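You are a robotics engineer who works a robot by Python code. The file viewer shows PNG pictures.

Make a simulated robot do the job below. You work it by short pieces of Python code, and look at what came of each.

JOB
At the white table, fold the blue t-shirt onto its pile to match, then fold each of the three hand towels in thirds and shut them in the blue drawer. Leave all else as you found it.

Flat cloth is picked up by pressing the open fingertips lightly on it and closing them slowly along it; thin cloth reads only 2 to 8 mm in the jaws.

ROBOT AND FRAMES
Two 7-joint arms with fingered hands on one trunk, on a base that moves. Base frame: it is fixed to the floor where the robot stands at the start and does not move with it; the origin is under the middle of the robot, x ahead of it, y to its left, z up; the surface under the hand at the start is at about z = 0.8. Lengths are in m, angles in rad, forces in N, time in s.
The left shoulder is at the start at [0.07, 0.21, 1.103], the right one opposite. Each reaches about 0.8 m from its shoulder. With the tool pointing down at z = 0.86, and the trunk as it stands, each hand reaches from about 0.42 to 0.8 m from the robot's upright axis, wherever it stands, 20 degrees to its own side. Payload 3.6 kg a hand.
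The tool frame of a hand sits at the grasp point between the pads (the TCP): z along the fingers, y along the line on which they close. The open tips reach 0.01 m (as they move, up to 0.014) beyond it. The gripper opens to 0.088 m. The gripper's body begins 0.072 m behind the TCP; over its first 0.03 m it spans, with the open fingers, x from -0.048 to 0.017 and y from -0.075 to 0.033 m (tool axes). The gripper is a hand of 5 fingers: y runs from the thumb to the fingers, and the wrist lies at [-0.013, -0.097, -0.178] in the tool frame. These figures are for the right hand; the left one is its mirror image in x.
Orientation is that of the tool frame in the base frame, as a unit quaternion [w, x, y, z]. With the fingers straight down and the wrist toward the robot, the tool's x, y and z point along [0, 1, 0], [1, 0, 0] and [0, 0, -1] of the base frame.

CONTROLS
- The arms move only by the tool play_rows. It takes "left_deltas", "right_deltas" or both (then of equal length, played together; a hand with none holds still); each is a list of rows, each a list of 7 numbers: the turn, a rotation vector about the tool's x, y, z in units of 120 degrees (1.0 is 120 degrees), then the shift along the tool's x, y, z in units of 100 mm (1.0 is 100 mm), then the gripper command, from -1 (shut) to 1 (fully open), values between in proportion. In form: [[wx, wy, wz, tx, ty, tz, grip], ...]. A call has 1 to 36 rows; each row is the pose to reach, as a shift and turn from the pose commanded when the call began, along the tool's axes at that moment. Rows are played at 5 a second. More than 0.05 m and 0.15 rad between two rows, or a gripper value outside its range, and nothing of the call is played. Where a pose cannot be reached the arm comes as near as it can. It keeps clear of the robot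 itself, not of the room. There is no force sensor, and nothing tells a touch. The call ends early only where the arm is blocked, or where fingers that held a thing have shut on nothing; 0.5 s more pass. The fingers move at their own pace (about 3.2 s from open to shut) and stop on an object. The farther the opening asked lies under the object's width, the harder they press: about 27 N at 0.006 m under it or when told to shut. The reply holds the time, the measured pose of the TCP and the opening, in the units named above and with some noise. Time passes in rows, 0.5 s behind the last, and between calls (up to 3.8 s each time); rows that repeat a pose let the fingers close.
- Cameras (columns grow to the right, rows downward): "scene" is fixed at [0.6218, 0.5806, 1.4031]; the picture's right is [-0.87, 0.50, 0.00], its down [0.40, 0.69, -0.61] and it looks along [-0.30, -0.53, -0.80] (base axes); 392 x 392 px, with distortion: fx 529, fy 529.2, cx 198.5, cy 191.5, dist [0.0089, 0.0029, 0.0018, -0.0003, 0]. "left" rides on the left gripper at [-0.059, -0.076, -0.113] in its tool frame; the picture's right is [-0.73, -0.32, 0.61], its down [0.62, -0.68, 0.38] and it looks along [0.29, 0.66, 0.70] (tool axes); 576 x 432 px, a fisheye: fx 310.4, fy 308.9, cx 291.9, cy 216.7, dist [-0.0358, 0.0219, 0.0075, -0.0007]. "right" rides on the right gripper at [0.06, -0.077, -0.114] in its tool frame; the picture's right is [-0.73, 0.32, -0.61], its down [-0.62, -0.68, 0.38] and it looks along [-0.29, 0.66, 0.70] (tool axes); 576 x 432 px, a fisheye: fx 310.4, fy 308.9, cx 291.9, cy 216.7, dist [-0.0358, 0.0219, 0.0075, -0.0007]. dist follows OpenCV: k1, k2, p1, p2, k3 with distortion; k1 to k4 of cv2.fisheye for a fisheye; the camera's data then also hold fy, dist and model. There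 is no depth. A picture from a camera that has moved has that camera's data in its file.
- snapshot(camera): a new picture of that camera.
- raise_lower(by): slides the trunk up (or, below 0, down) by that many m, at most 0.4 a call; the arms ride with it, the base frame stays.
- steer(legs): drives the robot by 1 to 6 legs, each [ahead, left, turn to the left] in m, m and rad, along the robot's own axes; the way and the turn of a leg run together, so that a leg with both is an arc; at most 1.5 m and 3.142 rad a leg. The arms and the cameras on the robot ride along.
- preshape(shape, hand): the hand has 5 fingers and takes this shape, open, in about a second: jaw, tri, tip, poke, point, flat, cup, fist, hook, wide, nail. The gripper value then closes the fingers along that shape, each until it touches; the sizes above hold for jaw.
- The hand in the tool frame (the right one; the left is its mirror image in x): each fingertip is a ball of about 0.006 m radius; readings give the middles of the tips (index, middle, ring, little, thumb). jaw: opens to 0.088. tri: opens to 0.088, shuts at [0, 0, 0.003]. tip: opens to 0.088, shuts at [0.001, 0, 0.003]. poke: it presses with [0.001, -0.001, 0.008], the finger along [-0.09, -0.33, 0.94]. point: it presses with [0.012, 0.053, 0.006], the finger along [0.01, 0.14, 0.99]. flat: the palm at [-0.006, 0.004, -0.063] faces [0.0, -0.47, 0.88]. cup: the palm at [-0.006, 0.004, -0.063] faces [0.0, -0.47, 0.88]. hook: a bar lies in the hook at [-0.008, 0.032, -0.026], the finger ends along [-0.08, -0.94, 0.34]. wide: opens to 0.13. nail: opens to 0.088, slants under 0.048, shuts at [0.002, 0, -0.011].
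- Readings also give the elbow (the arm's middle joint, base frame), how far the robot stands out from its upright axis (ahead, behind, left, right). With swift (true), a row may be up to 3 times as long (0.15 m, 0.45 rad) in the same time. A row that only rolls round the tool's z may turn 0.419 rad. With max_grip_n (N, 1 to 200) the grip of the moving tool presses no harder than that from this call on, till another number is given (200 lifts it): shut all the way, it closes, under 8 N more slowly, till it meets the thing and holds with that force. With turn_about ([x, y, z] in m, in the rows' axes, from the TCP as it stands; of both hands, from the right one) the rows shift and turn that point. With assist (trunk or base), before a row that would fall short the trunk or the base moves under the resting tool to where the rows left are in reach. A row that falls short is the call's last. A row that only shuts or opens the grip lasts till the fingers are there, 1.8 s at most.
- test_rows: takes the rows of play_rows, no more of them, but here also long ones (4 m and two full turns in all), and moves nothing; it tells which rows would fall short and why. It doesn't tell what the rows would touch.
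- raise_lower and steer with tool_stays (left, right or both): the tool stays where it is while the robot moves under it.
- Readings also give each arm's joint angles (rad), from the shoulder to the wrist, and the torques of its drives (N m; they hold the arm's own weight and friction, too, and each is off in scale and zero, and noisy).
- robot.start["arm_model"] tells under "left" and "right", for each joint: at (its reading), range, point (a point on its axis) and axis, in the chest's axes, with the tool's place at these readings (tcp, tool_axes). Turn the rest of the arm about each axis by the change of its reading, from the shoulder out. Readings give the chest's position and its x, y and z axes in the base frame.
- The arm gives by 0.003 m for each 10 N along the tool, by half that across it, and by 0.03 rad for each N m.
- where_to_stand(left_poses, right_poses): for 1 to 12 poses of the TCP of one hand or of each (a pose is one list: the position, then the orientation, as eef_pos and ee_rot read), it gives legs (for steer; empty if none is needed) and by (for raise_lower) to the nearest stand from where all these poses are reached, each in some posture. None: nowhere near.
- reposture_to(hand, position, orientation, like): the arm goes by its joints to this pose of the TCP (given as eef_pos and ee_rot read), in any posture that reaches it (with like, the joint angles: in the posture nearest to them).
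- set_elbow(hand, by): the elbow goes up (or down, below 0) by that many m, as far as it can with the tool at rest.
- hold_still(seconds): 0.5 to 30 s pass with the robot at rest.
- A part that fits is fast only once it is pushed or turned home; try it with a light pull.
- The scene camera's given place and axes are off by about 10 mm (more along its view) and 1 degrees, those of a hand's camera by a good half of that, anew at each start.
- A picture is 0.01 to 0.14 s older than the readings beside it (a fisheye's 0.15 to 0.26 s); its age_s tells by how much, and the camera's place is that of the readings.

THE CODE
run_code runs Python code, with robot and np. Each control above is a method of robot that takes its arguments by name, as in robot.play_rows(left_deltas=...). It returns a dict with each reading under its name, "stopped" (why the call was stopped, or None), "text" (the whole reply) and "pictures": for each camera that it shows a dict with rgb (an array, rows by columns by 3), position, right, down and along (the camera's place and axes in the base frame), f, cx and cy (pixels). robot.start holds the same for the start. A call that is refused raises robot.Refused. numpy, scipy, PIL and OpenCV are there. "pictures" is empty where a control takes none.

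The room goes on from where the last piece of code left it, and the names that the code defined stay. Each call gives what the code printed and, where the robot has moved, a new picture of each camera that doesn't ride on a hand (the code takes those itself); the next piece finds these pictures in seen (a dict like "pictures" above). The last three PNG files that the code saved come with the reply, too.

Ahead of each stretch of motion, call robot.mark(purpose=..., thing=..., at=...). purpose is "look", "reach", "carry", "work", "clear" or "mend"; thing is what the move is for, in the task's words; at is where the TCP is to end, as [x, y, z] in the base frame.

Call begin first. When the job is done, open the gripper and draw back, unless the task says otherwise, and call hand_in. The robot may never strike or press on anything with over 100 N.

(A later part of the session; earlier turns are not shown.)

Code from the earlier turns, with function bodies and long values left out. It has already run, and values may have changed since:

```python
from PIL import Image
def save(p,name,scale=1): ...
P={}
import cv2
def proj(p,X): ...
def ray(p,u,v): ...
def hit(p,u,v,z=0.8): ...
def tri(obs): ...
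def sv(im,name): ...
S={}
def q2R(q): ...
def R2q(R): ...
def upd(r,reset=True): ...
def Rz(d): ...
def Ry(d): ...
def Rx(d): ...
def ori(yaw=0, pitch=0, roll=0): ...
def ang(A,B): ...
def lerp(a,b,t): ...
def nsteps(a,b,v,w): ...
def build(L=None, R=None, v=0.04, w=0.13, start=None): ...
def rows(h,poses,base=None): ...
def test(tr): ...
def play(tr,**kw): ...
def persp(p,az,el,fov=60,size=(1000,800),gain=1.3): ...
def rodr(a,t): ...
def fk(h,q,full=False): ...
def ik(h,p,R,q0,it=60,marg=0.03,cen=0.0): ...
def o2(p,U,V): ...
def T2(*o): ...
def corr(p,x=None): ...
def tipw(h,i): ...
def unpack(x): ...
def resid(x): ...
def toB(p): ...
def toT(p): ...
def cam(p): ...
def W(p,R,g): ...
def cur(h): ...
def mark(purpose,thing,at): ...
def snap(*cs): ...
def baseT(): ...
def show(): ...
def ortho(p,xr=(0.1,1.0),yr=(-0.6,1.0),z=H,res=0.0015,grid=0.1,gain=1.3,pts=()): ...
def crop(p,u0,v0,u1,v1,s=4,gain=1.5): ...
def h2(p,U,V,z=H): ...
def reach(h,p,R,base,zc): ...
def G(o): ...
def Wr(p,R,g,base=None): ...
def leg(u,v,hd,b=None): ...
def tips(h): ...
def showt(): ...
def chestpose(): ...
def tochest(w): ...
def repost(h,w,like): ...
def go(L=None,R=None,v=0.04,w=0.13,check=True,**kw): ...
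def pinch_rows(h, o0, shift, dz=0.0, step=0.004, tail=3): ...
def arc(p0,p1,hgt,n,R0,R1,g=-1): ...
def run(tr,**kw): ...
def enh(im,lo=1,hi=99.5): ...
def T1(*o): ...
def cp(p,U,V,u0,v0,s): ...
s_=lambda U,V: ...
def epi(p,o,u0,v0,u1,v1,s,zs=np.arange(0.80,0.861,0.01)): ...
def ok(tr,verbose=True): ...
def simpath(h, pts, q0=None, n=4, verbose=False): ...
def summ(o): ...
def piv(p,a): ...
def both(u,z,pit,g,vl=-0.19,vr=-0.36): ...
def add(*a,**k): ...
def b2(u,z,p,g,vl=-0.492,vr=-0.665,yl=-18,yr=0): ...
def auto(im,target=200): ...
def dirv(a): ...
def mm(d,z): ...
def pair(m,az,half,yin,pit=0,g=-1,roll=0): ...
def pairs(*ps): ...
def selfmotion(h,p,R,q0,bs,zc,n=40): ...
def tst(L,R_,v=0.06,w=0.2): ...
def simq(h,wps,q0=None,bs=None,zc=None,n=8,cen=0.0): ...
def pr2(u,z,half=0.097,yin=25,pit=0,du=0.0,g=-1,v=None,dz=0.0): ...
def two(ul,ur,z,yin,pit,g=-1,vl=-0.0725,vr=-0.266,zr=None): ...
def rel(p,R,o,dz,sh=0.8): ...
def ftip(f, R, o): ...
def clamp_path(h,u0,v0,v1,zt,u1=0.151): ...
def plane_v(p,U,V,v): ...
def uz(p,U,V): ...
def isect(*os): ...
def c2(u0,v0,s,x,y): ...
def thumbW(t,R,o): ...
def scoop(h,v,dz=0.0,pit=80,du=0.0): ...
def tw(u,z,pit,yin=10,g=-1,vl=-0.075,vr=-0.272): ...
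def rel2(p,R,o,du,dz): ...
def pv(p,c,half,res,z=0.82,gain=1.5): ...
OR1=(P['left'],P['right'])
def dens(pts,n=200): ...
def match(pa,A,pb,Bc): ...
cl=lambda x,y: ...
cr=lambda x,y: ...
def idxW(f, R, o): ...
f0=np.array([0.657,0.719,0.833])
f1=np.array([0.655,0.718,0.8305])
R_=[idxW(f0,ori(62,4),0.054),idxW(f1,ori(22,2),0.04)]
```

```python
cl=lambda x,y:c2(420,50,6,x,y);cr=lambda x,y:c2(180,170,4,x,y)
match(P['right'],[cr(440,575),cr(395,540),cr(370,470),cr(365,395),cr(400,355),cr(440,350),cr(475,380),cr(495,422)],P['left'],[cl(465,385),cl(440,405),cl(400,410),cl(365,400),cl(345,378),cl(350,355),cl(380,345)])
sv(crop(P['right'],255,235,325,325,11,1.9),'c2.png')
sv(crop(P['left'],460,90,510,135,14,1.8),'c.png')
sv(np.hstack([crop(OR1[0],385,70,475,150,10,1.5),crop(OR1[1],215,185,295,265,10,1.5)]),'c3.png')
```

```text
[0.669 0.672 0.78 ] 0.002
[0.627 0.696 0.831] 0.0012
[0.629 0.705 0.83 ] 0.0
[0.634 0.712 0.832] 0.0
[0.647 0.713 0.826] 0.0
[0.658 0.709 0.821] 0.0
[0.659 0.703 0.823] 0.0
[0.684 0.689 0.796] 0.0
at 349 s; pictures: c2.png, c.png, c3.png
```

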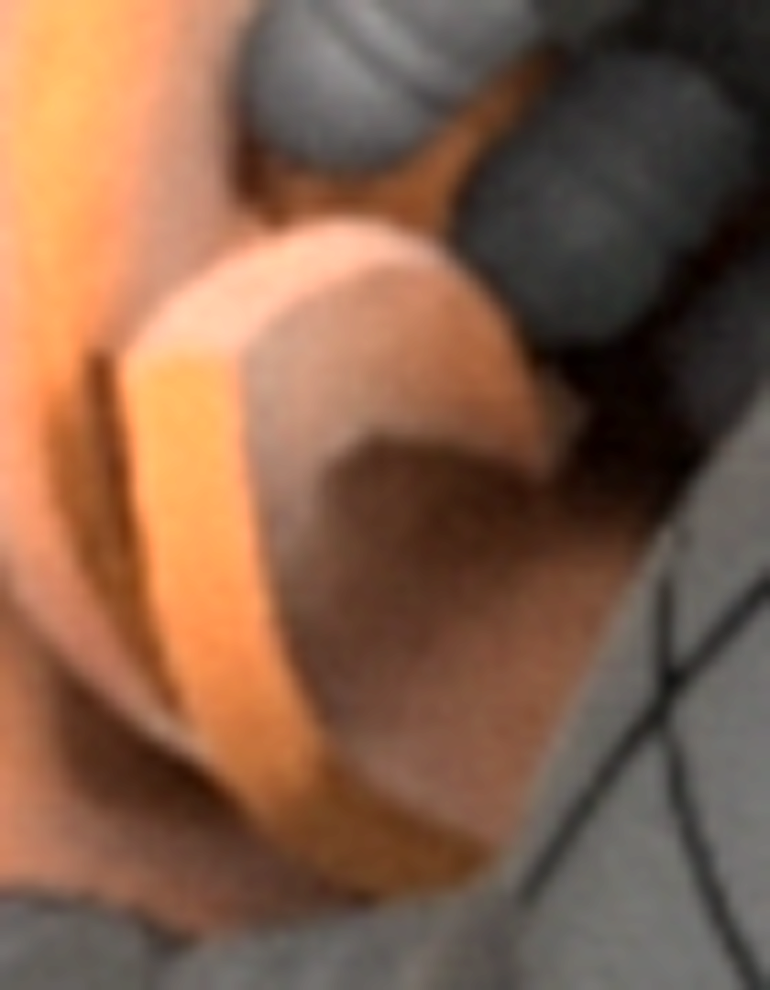

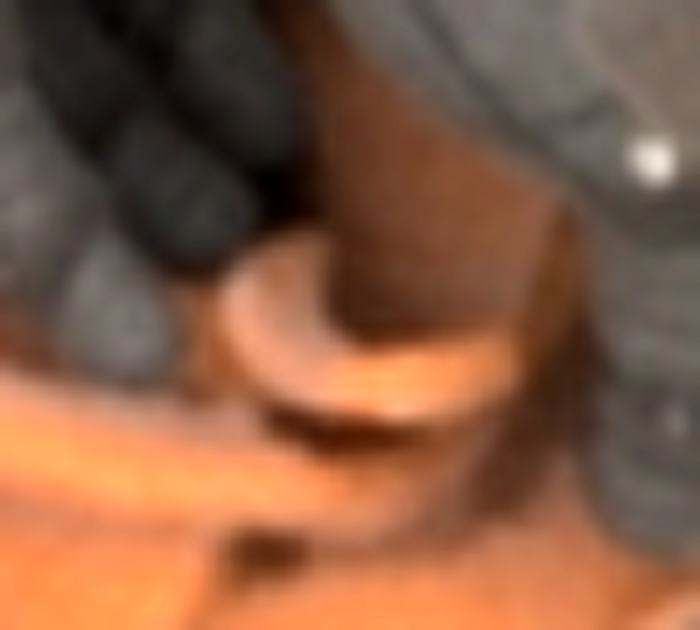

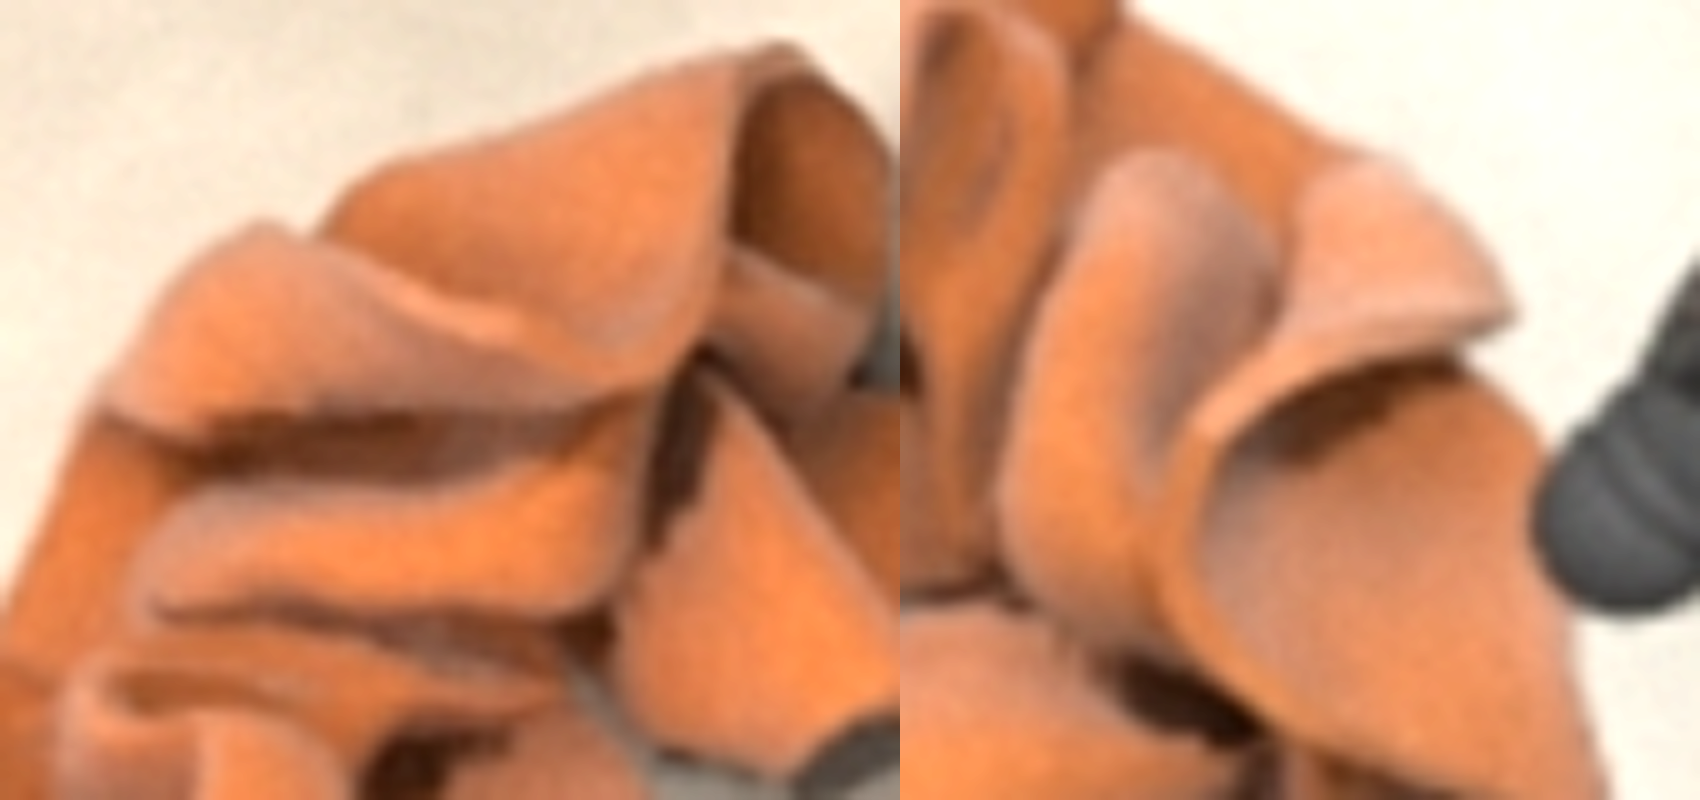

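```python
p,R,_=cur('right')
mark('mend','orange hand towel corner',p+[0,0,0.065])
go(None,[W(p+[0.002,0,0.03],R,G(0.04)),W(p+[-0.005,-0.01,0.075],ori(25,2),G(0.04))],v=0.02)
snap('left','right')
sv(crop(P['left'],400,30,560,190,6,1.5),'c.png')
sv(crop(P['right'],150,140,400,400,4,1.5),'c2.png')
```

```text
at 351 s; pictures: scene, c.png, c2.png
```

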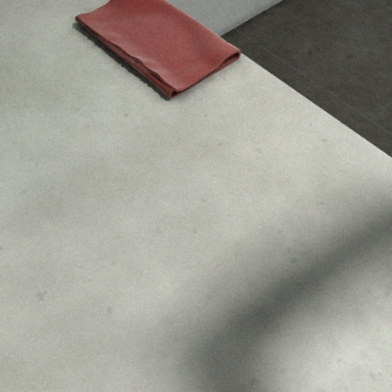

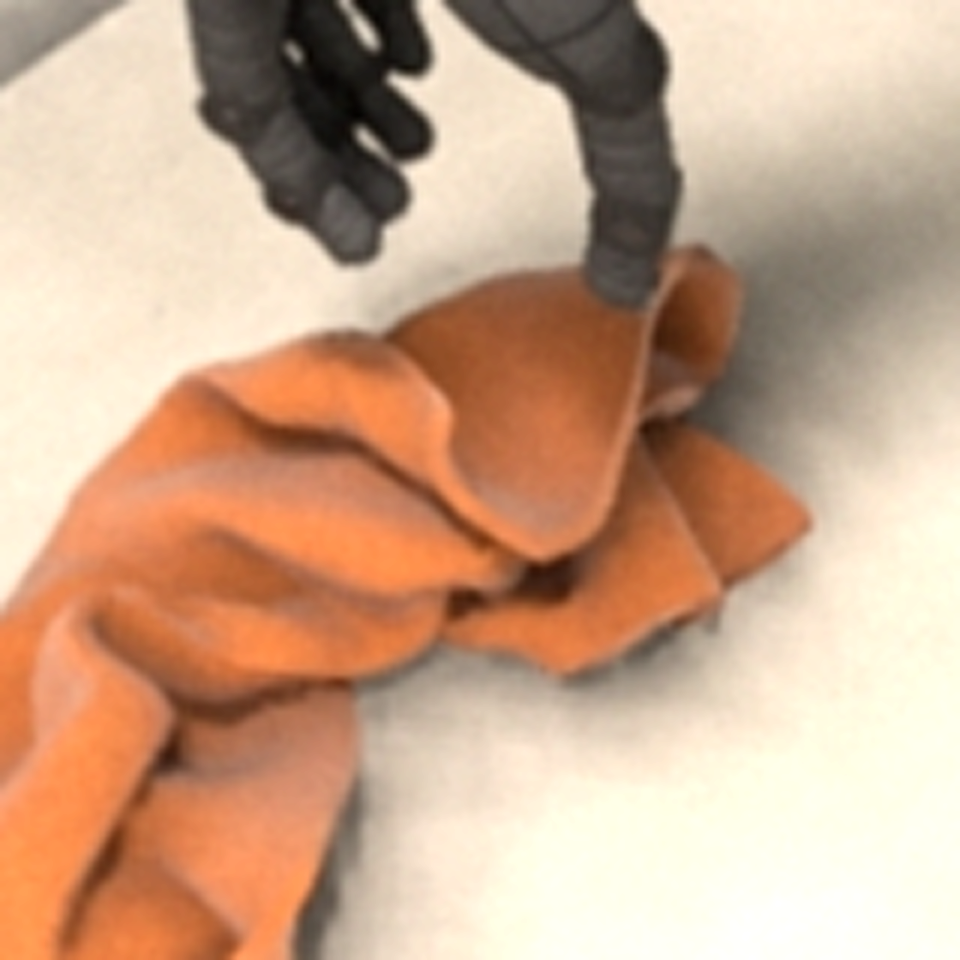

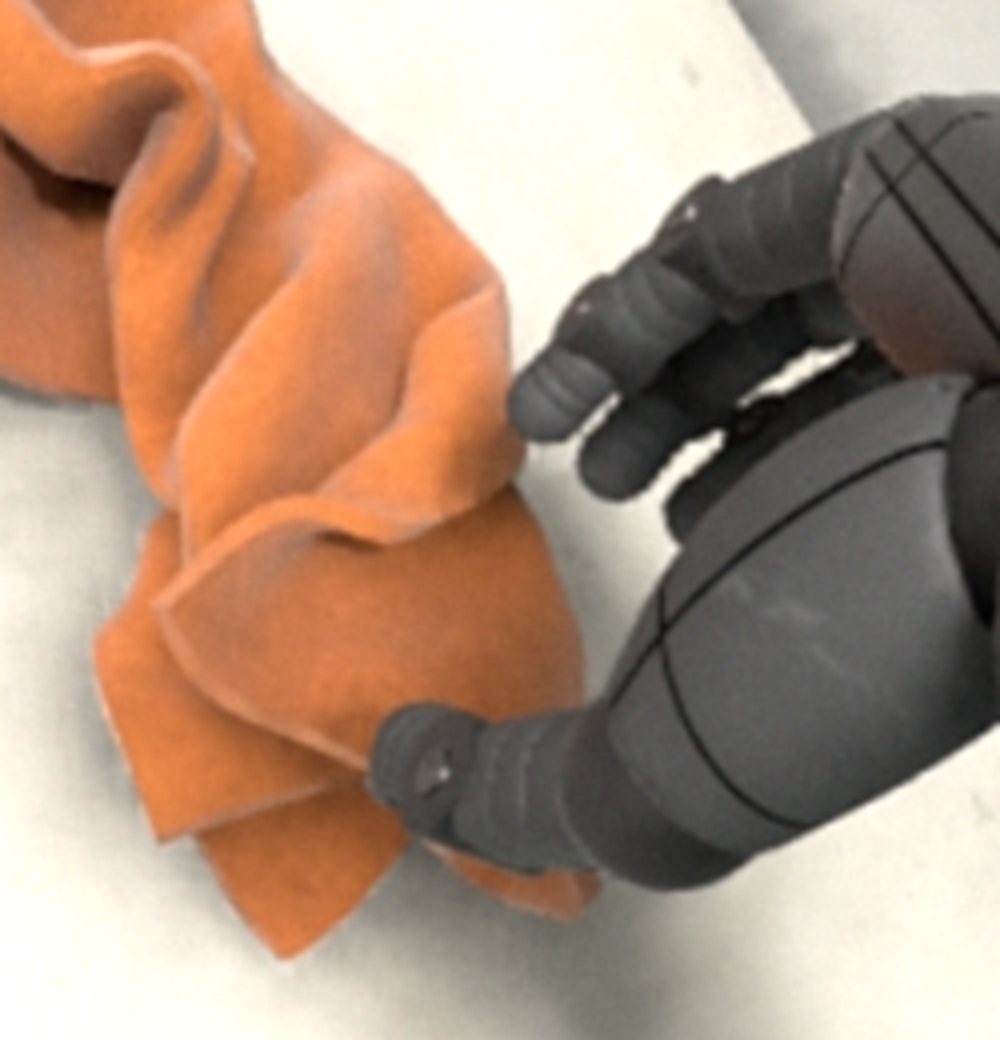

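```python
cl=lambda x,y:c2(400,30,6,x,y);cr=lambda x,y:c2(150,140,4,x,y)
E=match(P['right'],[cr(350,755),cr(250,710),cr(190,660),cr(163,607),cr(230,545),cr(300,505),cr(345,515),cr(390,533),cr(440,515)],P['left'],[cl(655,300),cl(640,390),cl(605,510),cl(540,555),cl(480,515),cl(445,465),cl(447,410),cl(420,365),cl(385,338),cl(330,333)])
T2((P['right'],*cr(497,285)),(P['left'],*cl(190,378)))
T2((P['right'],*cr(285,958)),(P['left'],*cl(812,520)))
T2((P['right'],*cr(160,840)),(P['left'],*cl(722,595)))
T2((P['right'],*cr(185,560)),(P['left'],*cl(520,575)))
ims=[]
for z in (0.82,0.83,0.84):
    ims.append(np.vstack([auto(ortho(P[c],(0.6,0.74),(0.63,0.79),z,0.0004,0.02,1.0)) for c in('left','right')]))
sv(np.hstack(ims),'o.png')
```

```text
[0.619 0.68  0.863] 0.0
[0.612 0.694 0.858] 0.0
[0.615 0.703 0.842] 0.0
[0.617 0.713 0.84 ] 0.0
[0.637 0.716 0.835] 0.0002
[0.649 0.715 0.841] 0.0
[0.655 0.71  0.842] 0.0
[0.669 0.702 0.832] 0.0
[0.675 0.7   0.84 ] 0.0
[0.7317 0.7347 0.8293] [0.0001 0.0001]
[0.6174 0.6423 0.7945] [0.0017 0.0017]
[0.6067 0.6784 0.8072] [0.0019 0.0019]
[0.6313 0.7164 0.824 ] [0.0018 0.0018]
at 351 s; pictures: o.png
```

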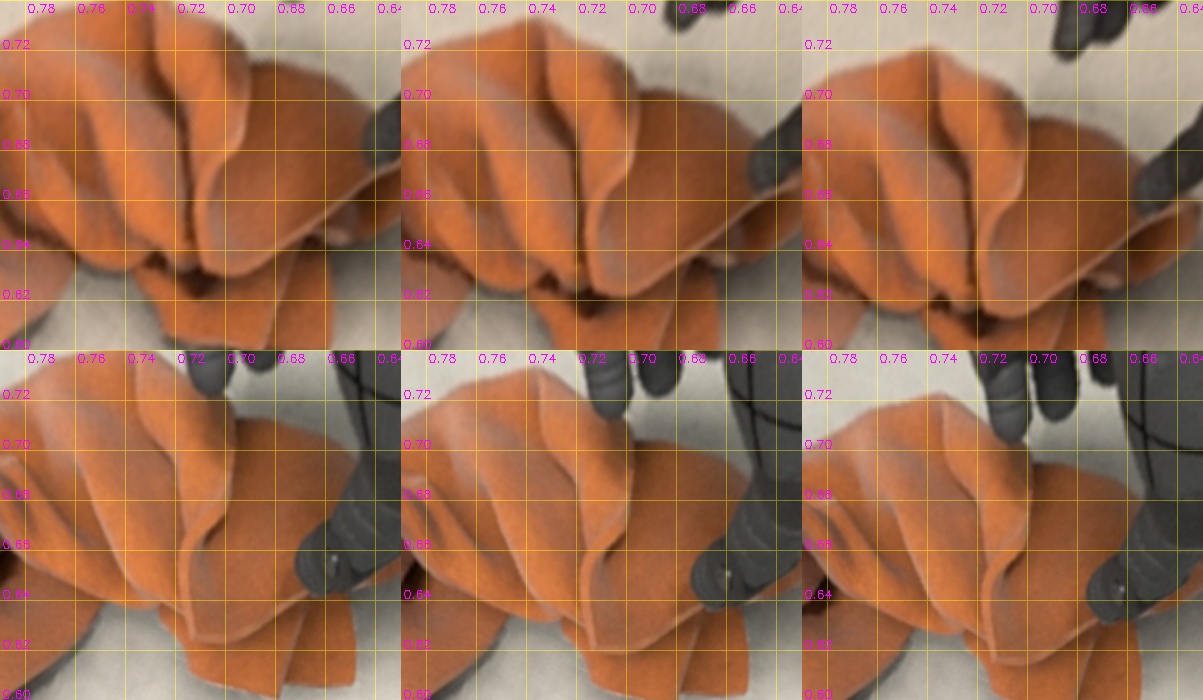

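```python
R=ori(18,35);pt=np.array([0.630,0.688,0.846])
mark('reach','orange hand towel edge',pt)
go(None,[W(pt-0.045*R[:,2]+[0,0,0.005],R,G(0.04)),W(pt,R,G(0.04))],v=[0.02,0.012],max_grip_n=20)
snap('left','right')
sv(crop(P['left'],400,30,560,190,5,1.5),'c.png')
sv(crop(P['right'],150,140,400,400,3,1.5),'c2.png')
```

```text
at 354 s; pictures: scene, c.png, c2.png
```

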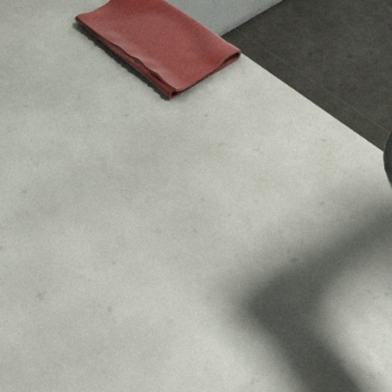

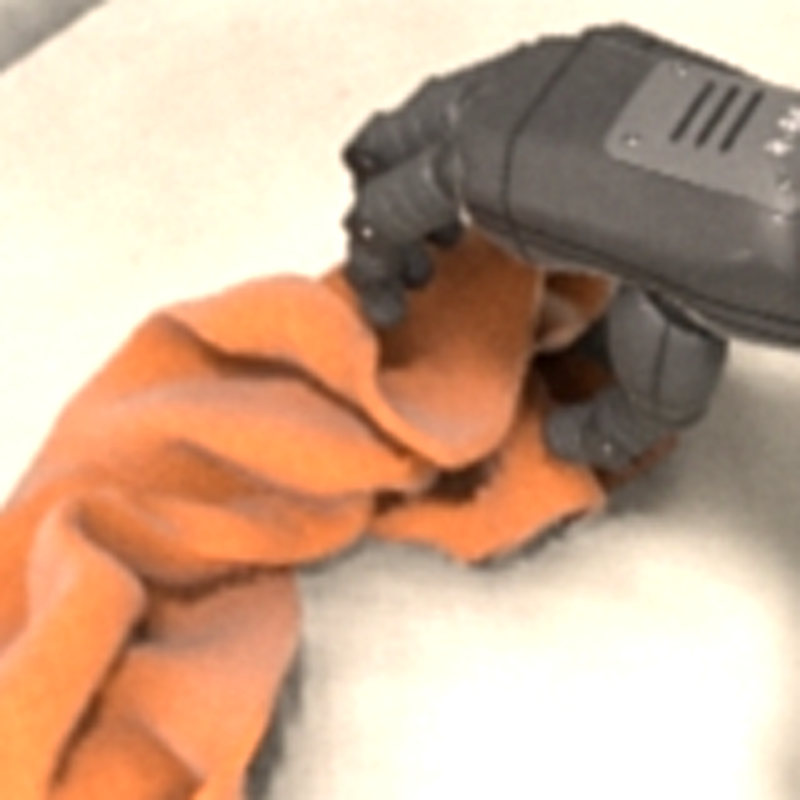

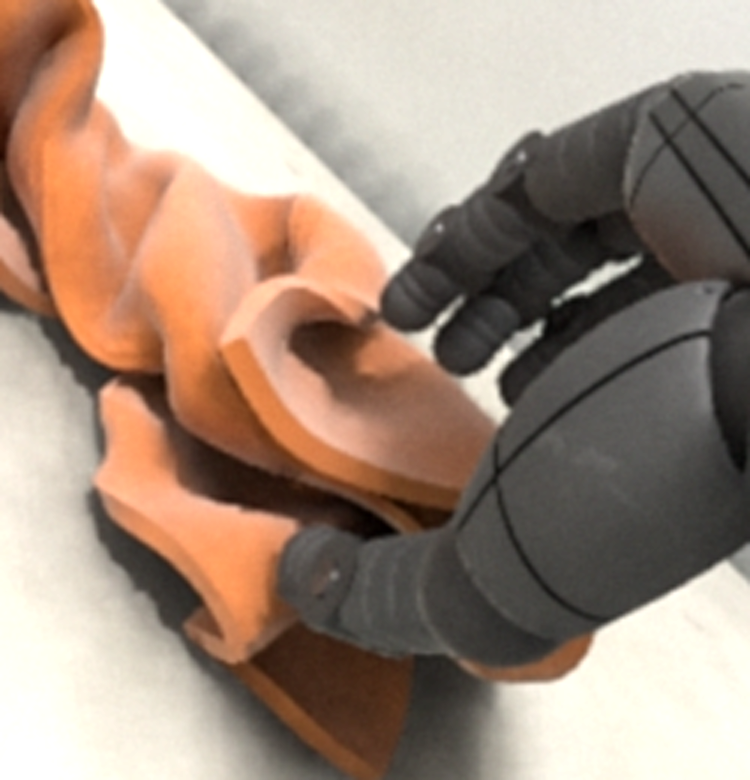

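```python
cl=lambda x,y:c2(400,30,5,x,y);cr=lambda x,y:c2(150,140,3,x,y)
E=match(P['right'],[cr(233,345),cr(270,410),cr(320,455),cr(390,483),cr(450,497)],P['left'],[cl(400,430),cl(445,467),cl(500,440),cl(522,390),cl(535,330),cl(545,270)])
p,R,_=cur('right')
print([(R.T@(x-p)).round(3) for x in E])
```

```text
[0.631 0.716 0.835] 0.0
[0.615 0.704 0.839] 0.0
[0.62  0.694 0.837] 0.0001
[0.627 0.682 0.839] 0.0001
[0.633 0.672 0.842] 0.0001
[array([0.026, 0.001, 0.014]), array([ 0.02 , -0.012, -0.   ]), array([ 0.008, -0.011,  0.003]), array([-0.005, -0.008,  0.003]), array([-0.016, -0.004,  0.002])]
at 354 s; pictures: none, as the robot has not moved
```

```python
R=ori(18,45)
go(None,[W([0.632,0.688,0.845],ori(18,42),G(0.034)),W([0.644,0.690,0.844],R,G(0.03))],v=0.008)
run({'right':pinch_rows('right',0.03,-0.3,step=0.006,tail=2)})
print(S['right_opening'])
p,R,_=cur('right')
mark('work','orange hand towel (spread it)',[0.55,0.66,1.06])
go(None,[W(p+[-0.005,0,0.04],R,-1),W([0.55,0.66,1.06],ori(25,10),-1)],v=[0.015,0.035])
show()
snap('left','right')
save(P['left'],'l.png',2); save(P['right'],'r.png',2)
```

```text
0.0075
t 360.8 stopped None baseT [-0.03  0.62 19.14] chest z 1.2233
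left [0.4729 0.9081 1.0009] cmd [0.4722 0.9074 1.0018] angerr 0.000 open 0.0449 q [1.162, 0.712, -1.225, 1.89, 0.717, -1.265, 0.934] elbow [0.13 1.09 1.13]
right [0.5512 0.6614 1.0592] cmd [0.55 0.66 1.06] angerr 0.003 open 0.0038 q [1.374, 0.866, -1.347, 2.026, 0.768, -1.281, 1.105] elbow [0.38 0.31 1.19]
at 361 s; pictures: scene, l.png, r.png
```

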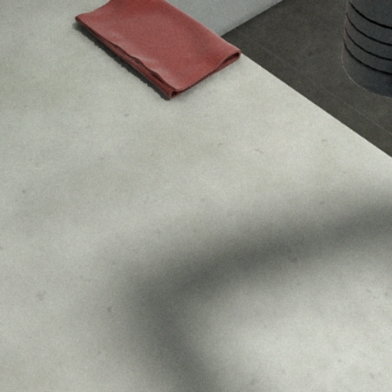

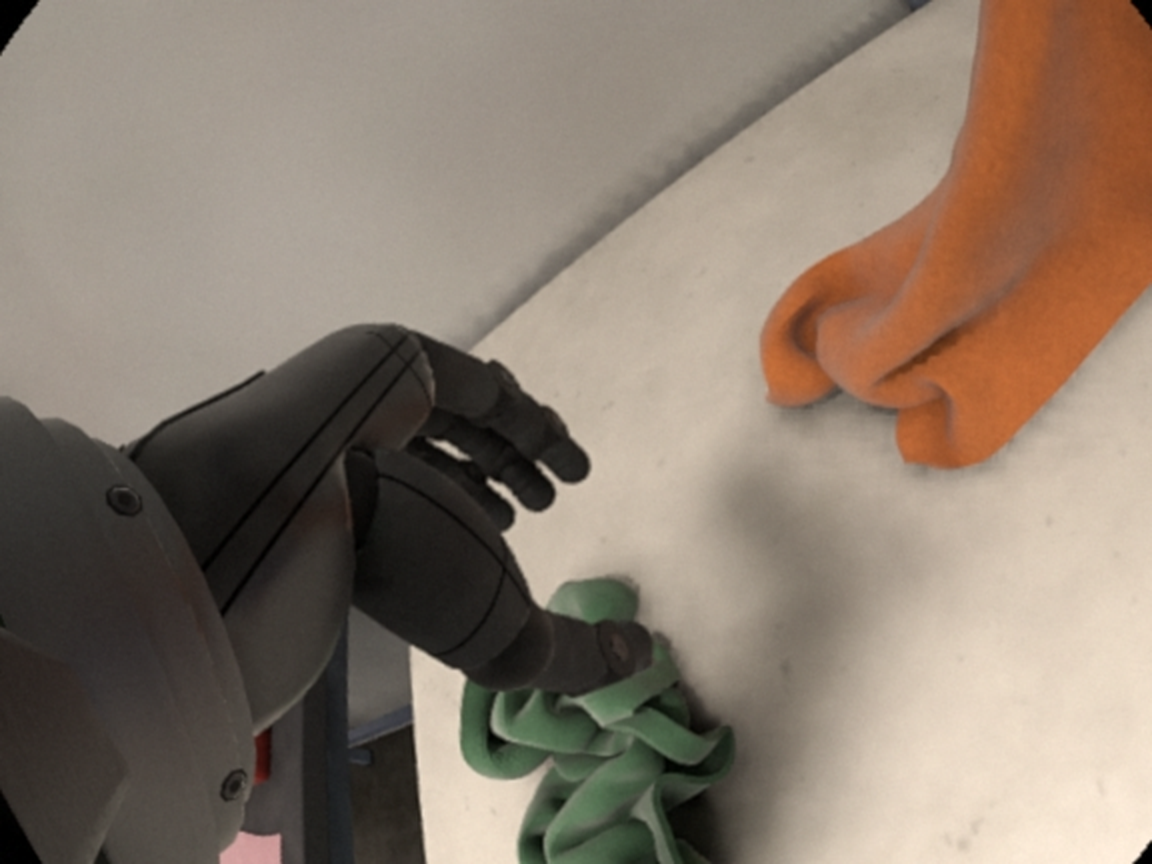

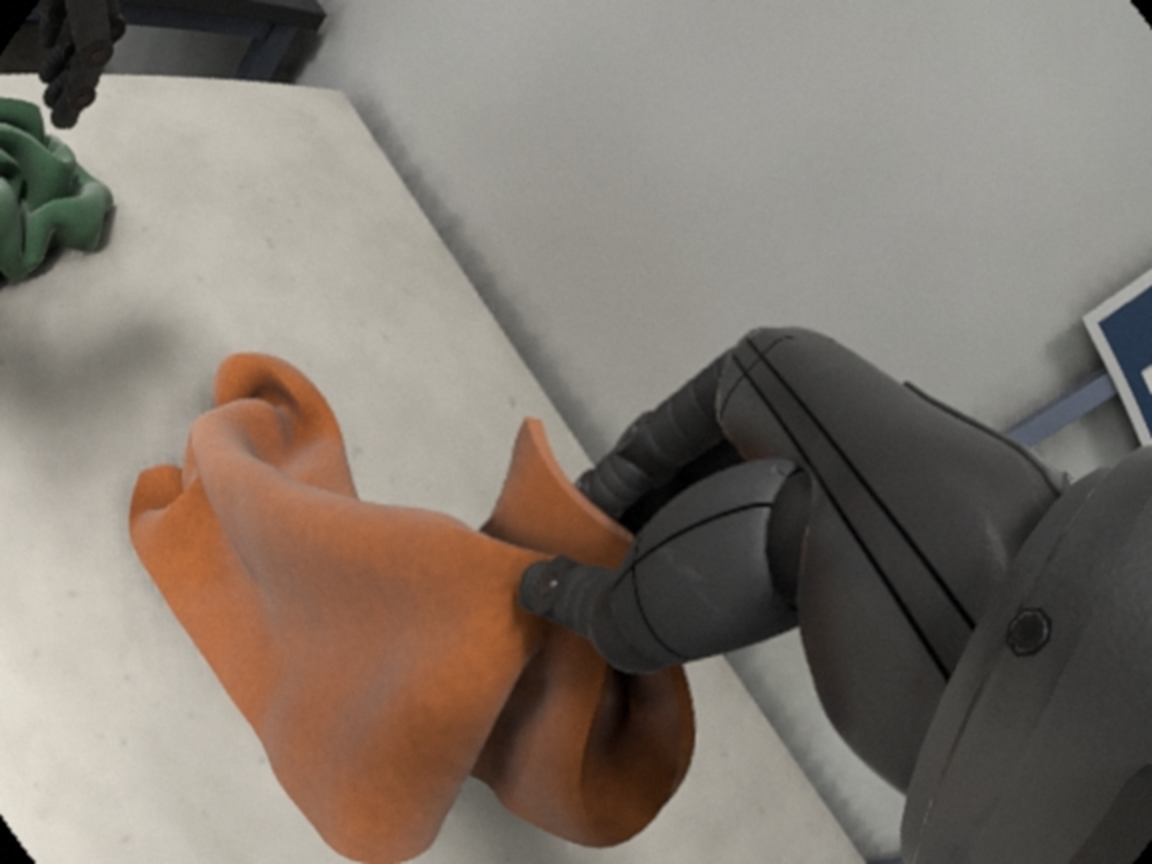

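```python
L=[Wr([0.50,0.17,1.02],ori(-35,30),G(0.05)),Wr([0.43,0.16,1.03],ori(-58,58),G(0.055))]
R_=[Wr([0.54,-0.12,1.2],ori(8,5),-1),Wr([0.50,-0.09,1.36],ori(10,5),-1)]
print(tst(L,R_,0.035,0.13))
mark('reach','orange hand towel lowest corner',toT(L[-1][0]))
go(L,R_,v=0.035)
show()
snap('left','right')
save(P['left'],'l.png',2); save(P['right'],'r.png',2)
```

```text
(10, 'every row is in reach')
t 366.0 stopped None baseT [-0.03  0.62 19.14] chest z 1.2233
left [0.3252 0.9134 1.0289] cmd [0.3242 0.9126 1.03  ] angerr 0.002 open 0.0536 q [0.031, 1.264, -0.504, 2.114, 0.216, 0.445, 0.815] elbow [-0.1   1.12  1.12]
right [0.4736 0.7014 1.3595] cmd [0.4723 0.6994 1.36  ] angerr 0.007 open 0.0026 q [2.597, 0.541, -1.939, 1.627, 1.883, -1.26, 0.862] elbow [0.29 0.37 1.46]
at 366 s; pictures: scene, l.png, r.png
```

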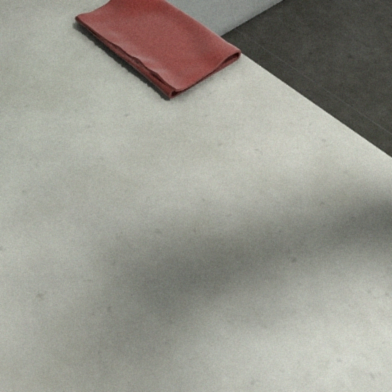

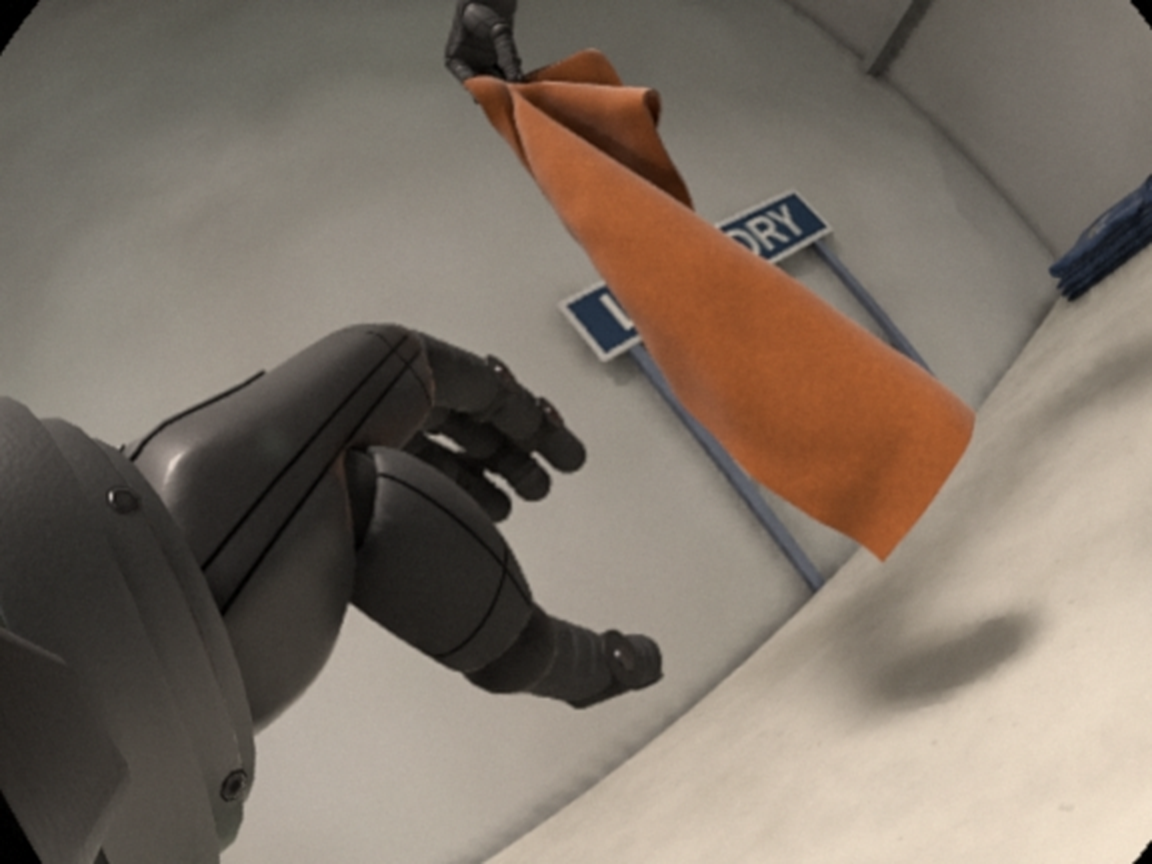

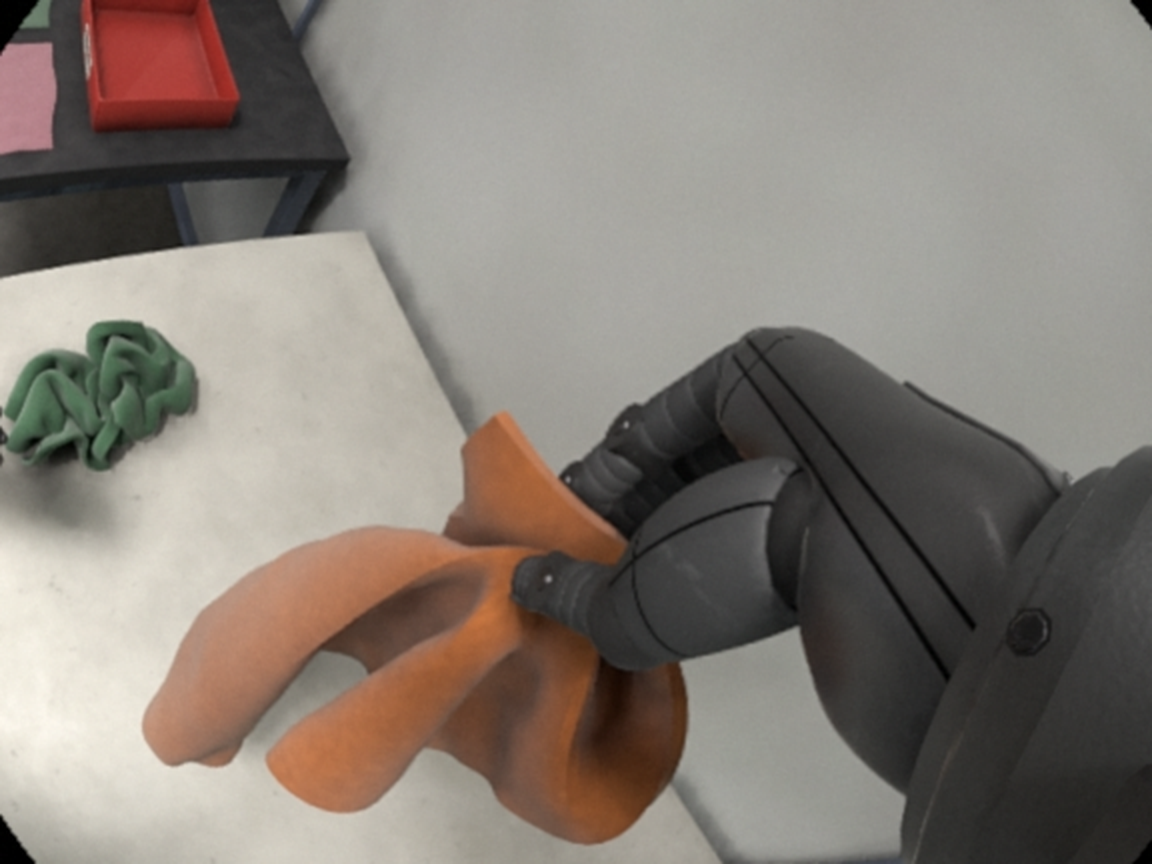

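```python
HG1=(P['left'],P['right'])
print(P['left']['position'],P['right']['position'])
T2((P['left'],975,422),(P['right'],170,762))
T2((P['left'],655,95),(P['right'],300,800))
im=np.array(Image.fromarray(P['right']['rgb']).resize((1152,864),Image.LANCZOS))
for (U,V),col in (((885,560),(255,0,0)),((755,483),(0,255,0)),((975,422),(0,0,255)),((680,390),(255,0,255))):
    d=ray(P['left'],(U-.5)/2,(V-.5)/2);d/=np.linalg.norm(d)
    for t in np.arange(0.26,0.56,0.02):
        X=P['left']['position']+t*d;u,v,_=proj(P['right'],X);c=(int(2*u+.5),int(2*v+.5));cv2.circle(im,c,3,col,-1);cv2.putText(im,'%d'%round(t*100),(c[0]+3,c[1]),0,0.4,col,1)
    print((U,V),[(P['left']['position']+t*d).round(3) for t in (0.34,0.38,0.42,0.46)])
sv(im[380:864,0:720],'c.png')
```

```text
[0.17046925 0.95294416 1.02210236] [0.37120744 0.71219143 1.47137207]
[0.3891 0.6824 0.957 ] [0.0022 0.0022]
[0.4146 0.6667 1.2435] [0.003 0.003]
(885, 560) [array([0.434, 0.759, 0.932]), array([0.466, 0.736, 0.921]), array([0.497, 0.713, 0.911]), array([0.528, 0.69 , 0.9  ])]
(755, 483) [array([0.462, 0.778, 1.009]), array([0.496, 0.758, 1.007]), array([0.53 , 0.737, 1.006]), array([0.565, 0.717, 1.004])]
(975, 422) [array([0.382, 0.694, 0.96 ]), array([0.407, 0.664, 0.952]), array([0.432, 0.634, 0.945]), array([0.457, 0.603, 0.937])]
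(680, 390) [array([0.459, 0.781, 1.074]), array([0.493, 0.761, 1.08 ]), array([0.527, 0.74 , 1.086]), array([0.561, 0.72 , 1.092])]
at 366 s; pictures: c.png
```

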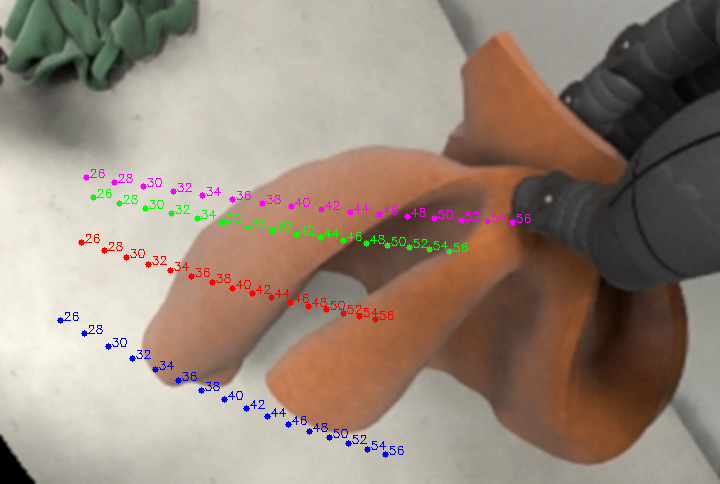

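```python
print([l for l in S['text'].split('\n') if 'allow' in l])
print(h2(P['left'],880,690,0.8).round(3),h2(P['left'],1025,625,0.8).round(3))
for yr in (75,95):
  for a in (-60,-80):
    RL=ori(a+90,0,-85);pc=np.array([0.475,0.72,0.94])
    L=[W(pc-0.14*dirv(a)+[0,0,0.02],RL,G(0.055)),W(pc,RL,G(0.055))]
    R_=[W([0.4723,0.6994,1.36],ori(yr,5),-1)]*2
    print(yr,a,tst(L,R_,0.04,0.14))
```

```text
Traceback (most recent call last):
  File "code163", line 1, in <module>
    print([l for l in S['text'].split('\n') if 'allow' in l])
                      ~^^^^^^^^
KeyError: 'text'
at 366 s; pictures: none, as the robot has not moved
```

```python
print([ (k,S[k]) for k in S if 'allow' in k])
print(h2(P['left'],880,690,0.8).round(3),h2(P['left'],1025,625,0.8).round(3))
for yr in (75,95):
  for a in (-60,-80):
    RL=ori(a+90,0,-85);pc=np.array([0.475,0.72,0.94])
    L=[W(pc-0.14*dirv(a)+[0,0,0.02],RL,G(0.055)),W(pc,RL,G(0.055))]
    R_=[W([0.4723,0.6994,1.36],ori(yr,5),-1)]*2
    print(yr,a,tst(L,R_,0.04,0.14), simq('left',L,cen=0.1)[-1])
```

```text
[("left joints allow a turn about the tool's z of", [3.84, -1.222]), ("right joints allow a turn about the tool's z of", [1.047, -1.396])]
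[0.592 0.72  0.8  ] [0.47  0.661 0.8  ]
75 -60 (16, 'every row is in reach') (array([ 0.19,  0.23, -0.66,  1.71,  0.56, -0.22,  1.26]), np.float64(0.0))
75 -80 (15, 'every row is in reach') (array([ 0.84,  0.54, -1.44,  1.51,  0.66,  0.22,  1.8 ]), np.float64(0.0))
95 -60 (16, 'every row is in reach') (array([ 0.19,  0.23, -0.66,  1.71,  0.56, -0.22,  1.26]), np.float64(0.0))
95 -80 (15, 'every row is in reach') (array([ 0.84,  0.54, -1.44,  1.51,  0.66,  0.22,  1.8 ]), np.float64(0.0))
at 371 s; pictures: scene
```

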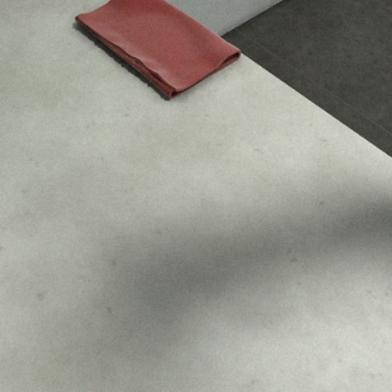

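```python
a_=-72;RL=ori(a_+90,0,-85);pc=np.array([0.46,0.71,0.94])
L=[W(pc-0.14*dirv(a_)+[0,0,0.02],RL,G(0.055))]
R_=[W([0.4723,0.6994,1.36],ori(97,5),-1)]
mark('reach','orange hand towel lowest corner',pc)
go(L,R_,v=0.04,w=0.11)
show()
snap('left','right')
save(P['left'],'l.png',2); save(P['right'],'r.png',2)
```

```text
t 374.1 stopped None baseT [-0.03  0.62 19.14] chest z 1.2237
left [0.4174 0.8439 0.9586] cmd [0.4167 0.8431 0.96  ] angerr 0.002 open 0.0536 q [0.63, 0.916, -1.211, 1.778, 0.538, 0.239, 1.908] elbow [0.02 1.1  1.06]
right [0.4736 0.6999 1.3594] cmd [0.4723 0.6994 1.36  ] angerr 0.003 open 0.0014 q [2.229, 0.593, -1.613, 1.264, 2.41, -1.407, -0.532] elbow [0.36 0.37 1.39]
at 374 s; pictures: scene, l.png, r.png
```

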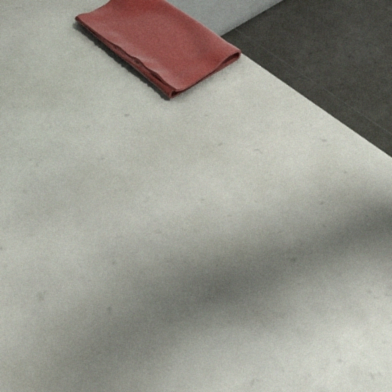

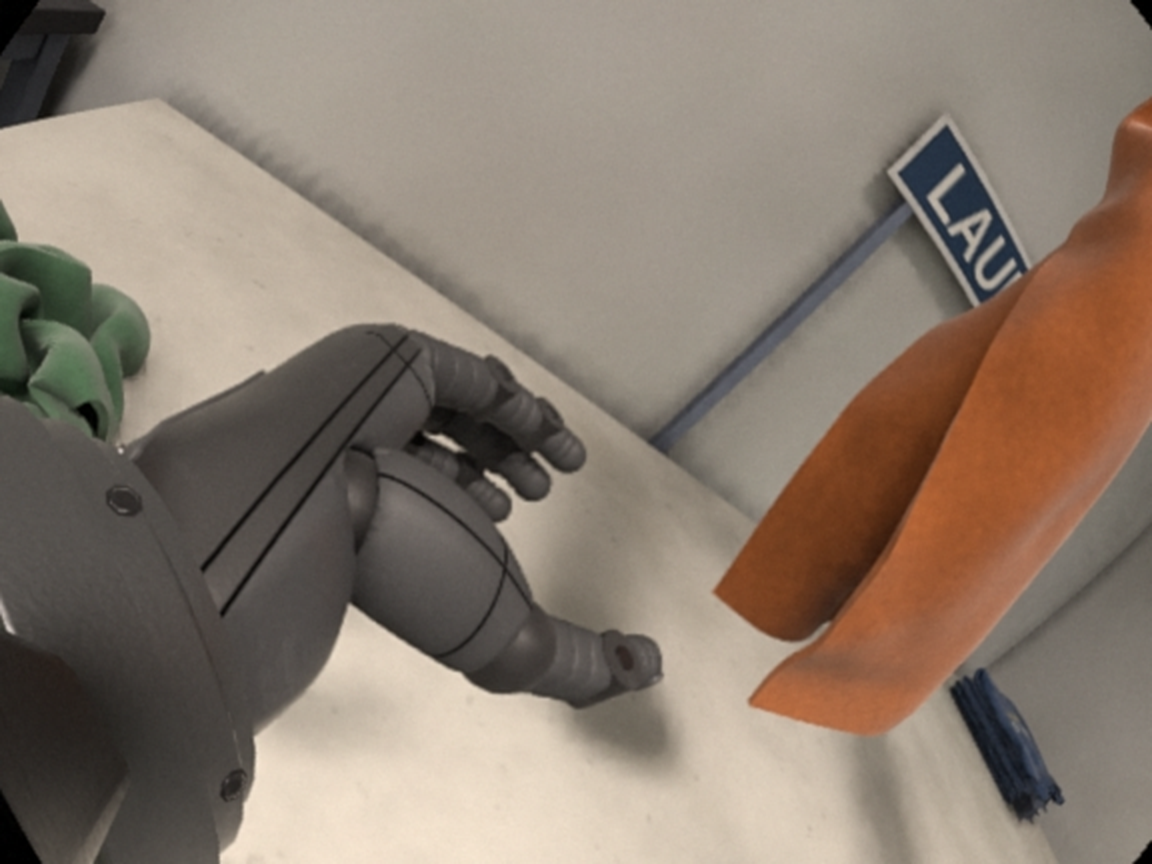

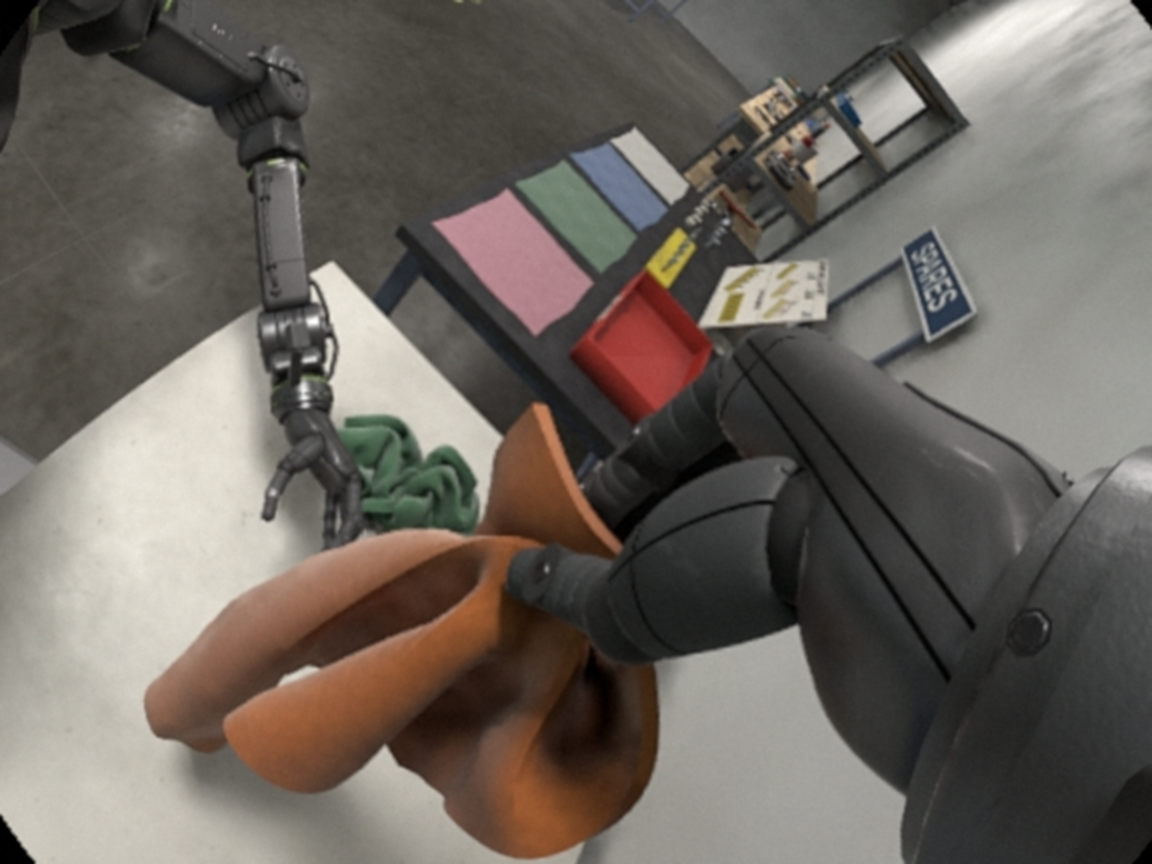

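```python
HG2=(P['left'],P['right'])
snap('left');save(P['left'],'l.png',2)
def xform(p,R,c):
    q=dict(p)
    q['position']=c+R@(p['position']-c)
    for k in('right','down','along'): q[k]=R@np.array(p[k])
    return q
print([k for k in HG1[0].keys()])
for ang in (60,68,76):
    q=xform(HG1[0],Rz(ang),np.array([0.4736,0.70,1.36]))
    print(ang,end=' ');T2((q,885,560),(HG2[0],750,702))
T2((HG2[0],880,735),(HG2[1],160,735))
for U,V in((750,702),(714,593),(800,641)):
    d=ray(HG2[0],(U-.5)/2,(V-.5)/2);d/=np.linalg.norm(d);print([(HG2[0]['position']+t*d).round(3) for t in(0.26,0.29,0.32,0.35)])
```

```text
['position', 'right', 'down', 'along', 'f', 'cx', 'cy', 'fy', 'dist', 'model', 'age_s', 'rgb', 'name', 'raw']
60 [0.4335 0.709  0.9221] [0.0009 0.0009]
68 [0.4358 0.7055 0.9207] [0.0014 0.0014]
76 [0.4378 0.7024 0.9194] [0.0017 0.0017]
[0.4314 0.6202 0.9411] [0.0086 0.0086]
[array([0.425, 0.723, 0.928]), array([0.439, 0.699, 0.916]), array([0.453, 0.676, 0.904]), array([0.467, 0.652, 0.891])]
[array([0.466, 0.747, 0.94 ]), array([0.485, 0.726, 0.93 ]), array([0.503, 0.705, 0.919]), array([0.522, 0.684, 0.908])]
[array([0.439, 0.719, 0.957]), array([0.455, 0.695, 0.948]), array([0.471, 0.671, 0.939]), array([0.487, 0.647, 0.93 ])]
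at 376 s; pictures: l.png
```

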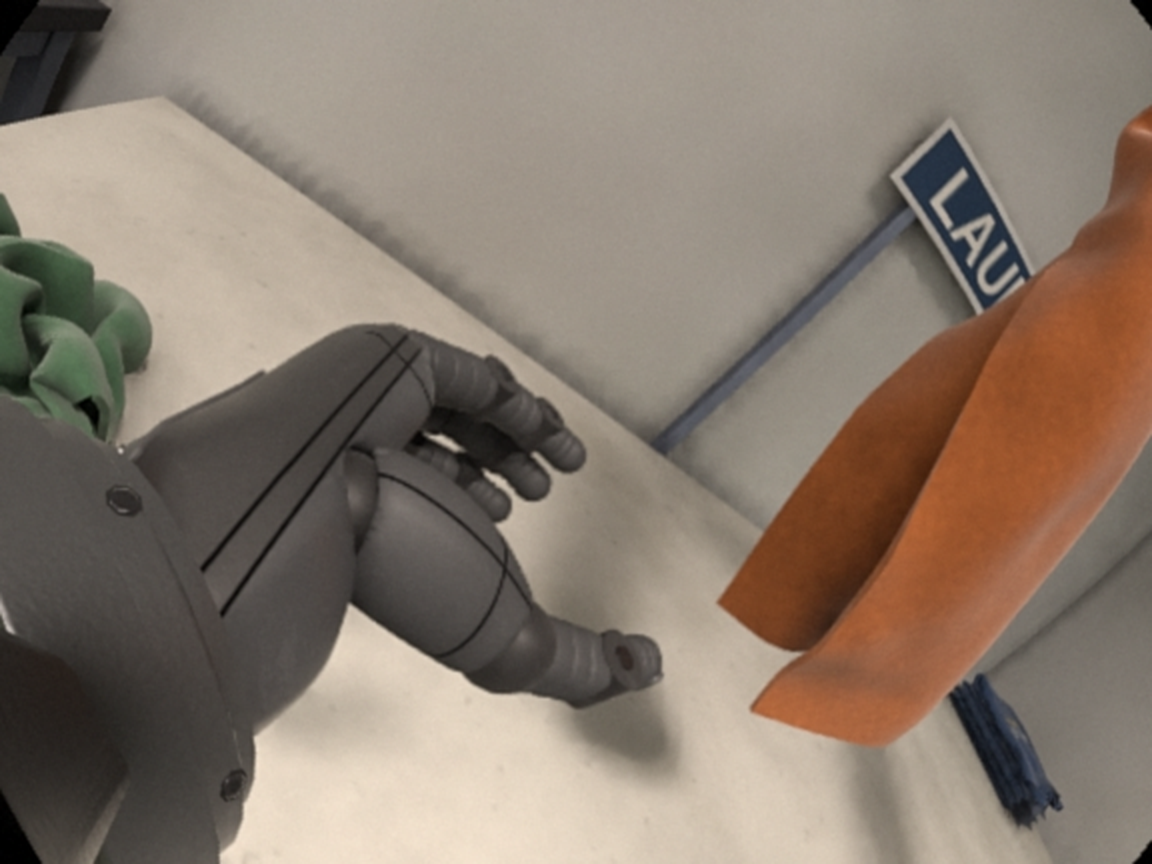

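```python
HG3=P['left']
a_=-78;RL=ori(a_+90,0,-88);pc=np.array([0.434,0.694,0.938])
go([W(pc-0.055*dirv(a_),RL,G(0.04))],None,v=0.025)
snap('left');save(P['left'],'l.png',2)
print(S['right_opening'])
```

```text
Traceback (most recent call last):
  File "code25", line 3, in go
    tr=build(L,R,v,w)
  File "code4", line 23, in build
    k=max(nsteps(cur[h],hs[h][i],vi,w) for h in hs)
  File "code4", line 23, in <genexpr>
    k=max(nsteps(cur[h],hs[h][i],vi,w) for h in hs)
          ~~~~~~^^^^^^^^^^^^^^^^^^^^^^
  File "code4", line 14, in nsteps
    def nsteps(a,b,v,w): return max(1,int(np.ceil(max(np.linalg.norm(b[0]-a[0])/v,ang(a[1],b[1])/w)-1e-6)))
                                                                                  ~~~^^^^^^^^^^^
TypeError: 'int' object is not callable
at 376 s; pictures: none, as the robot has not moved
```

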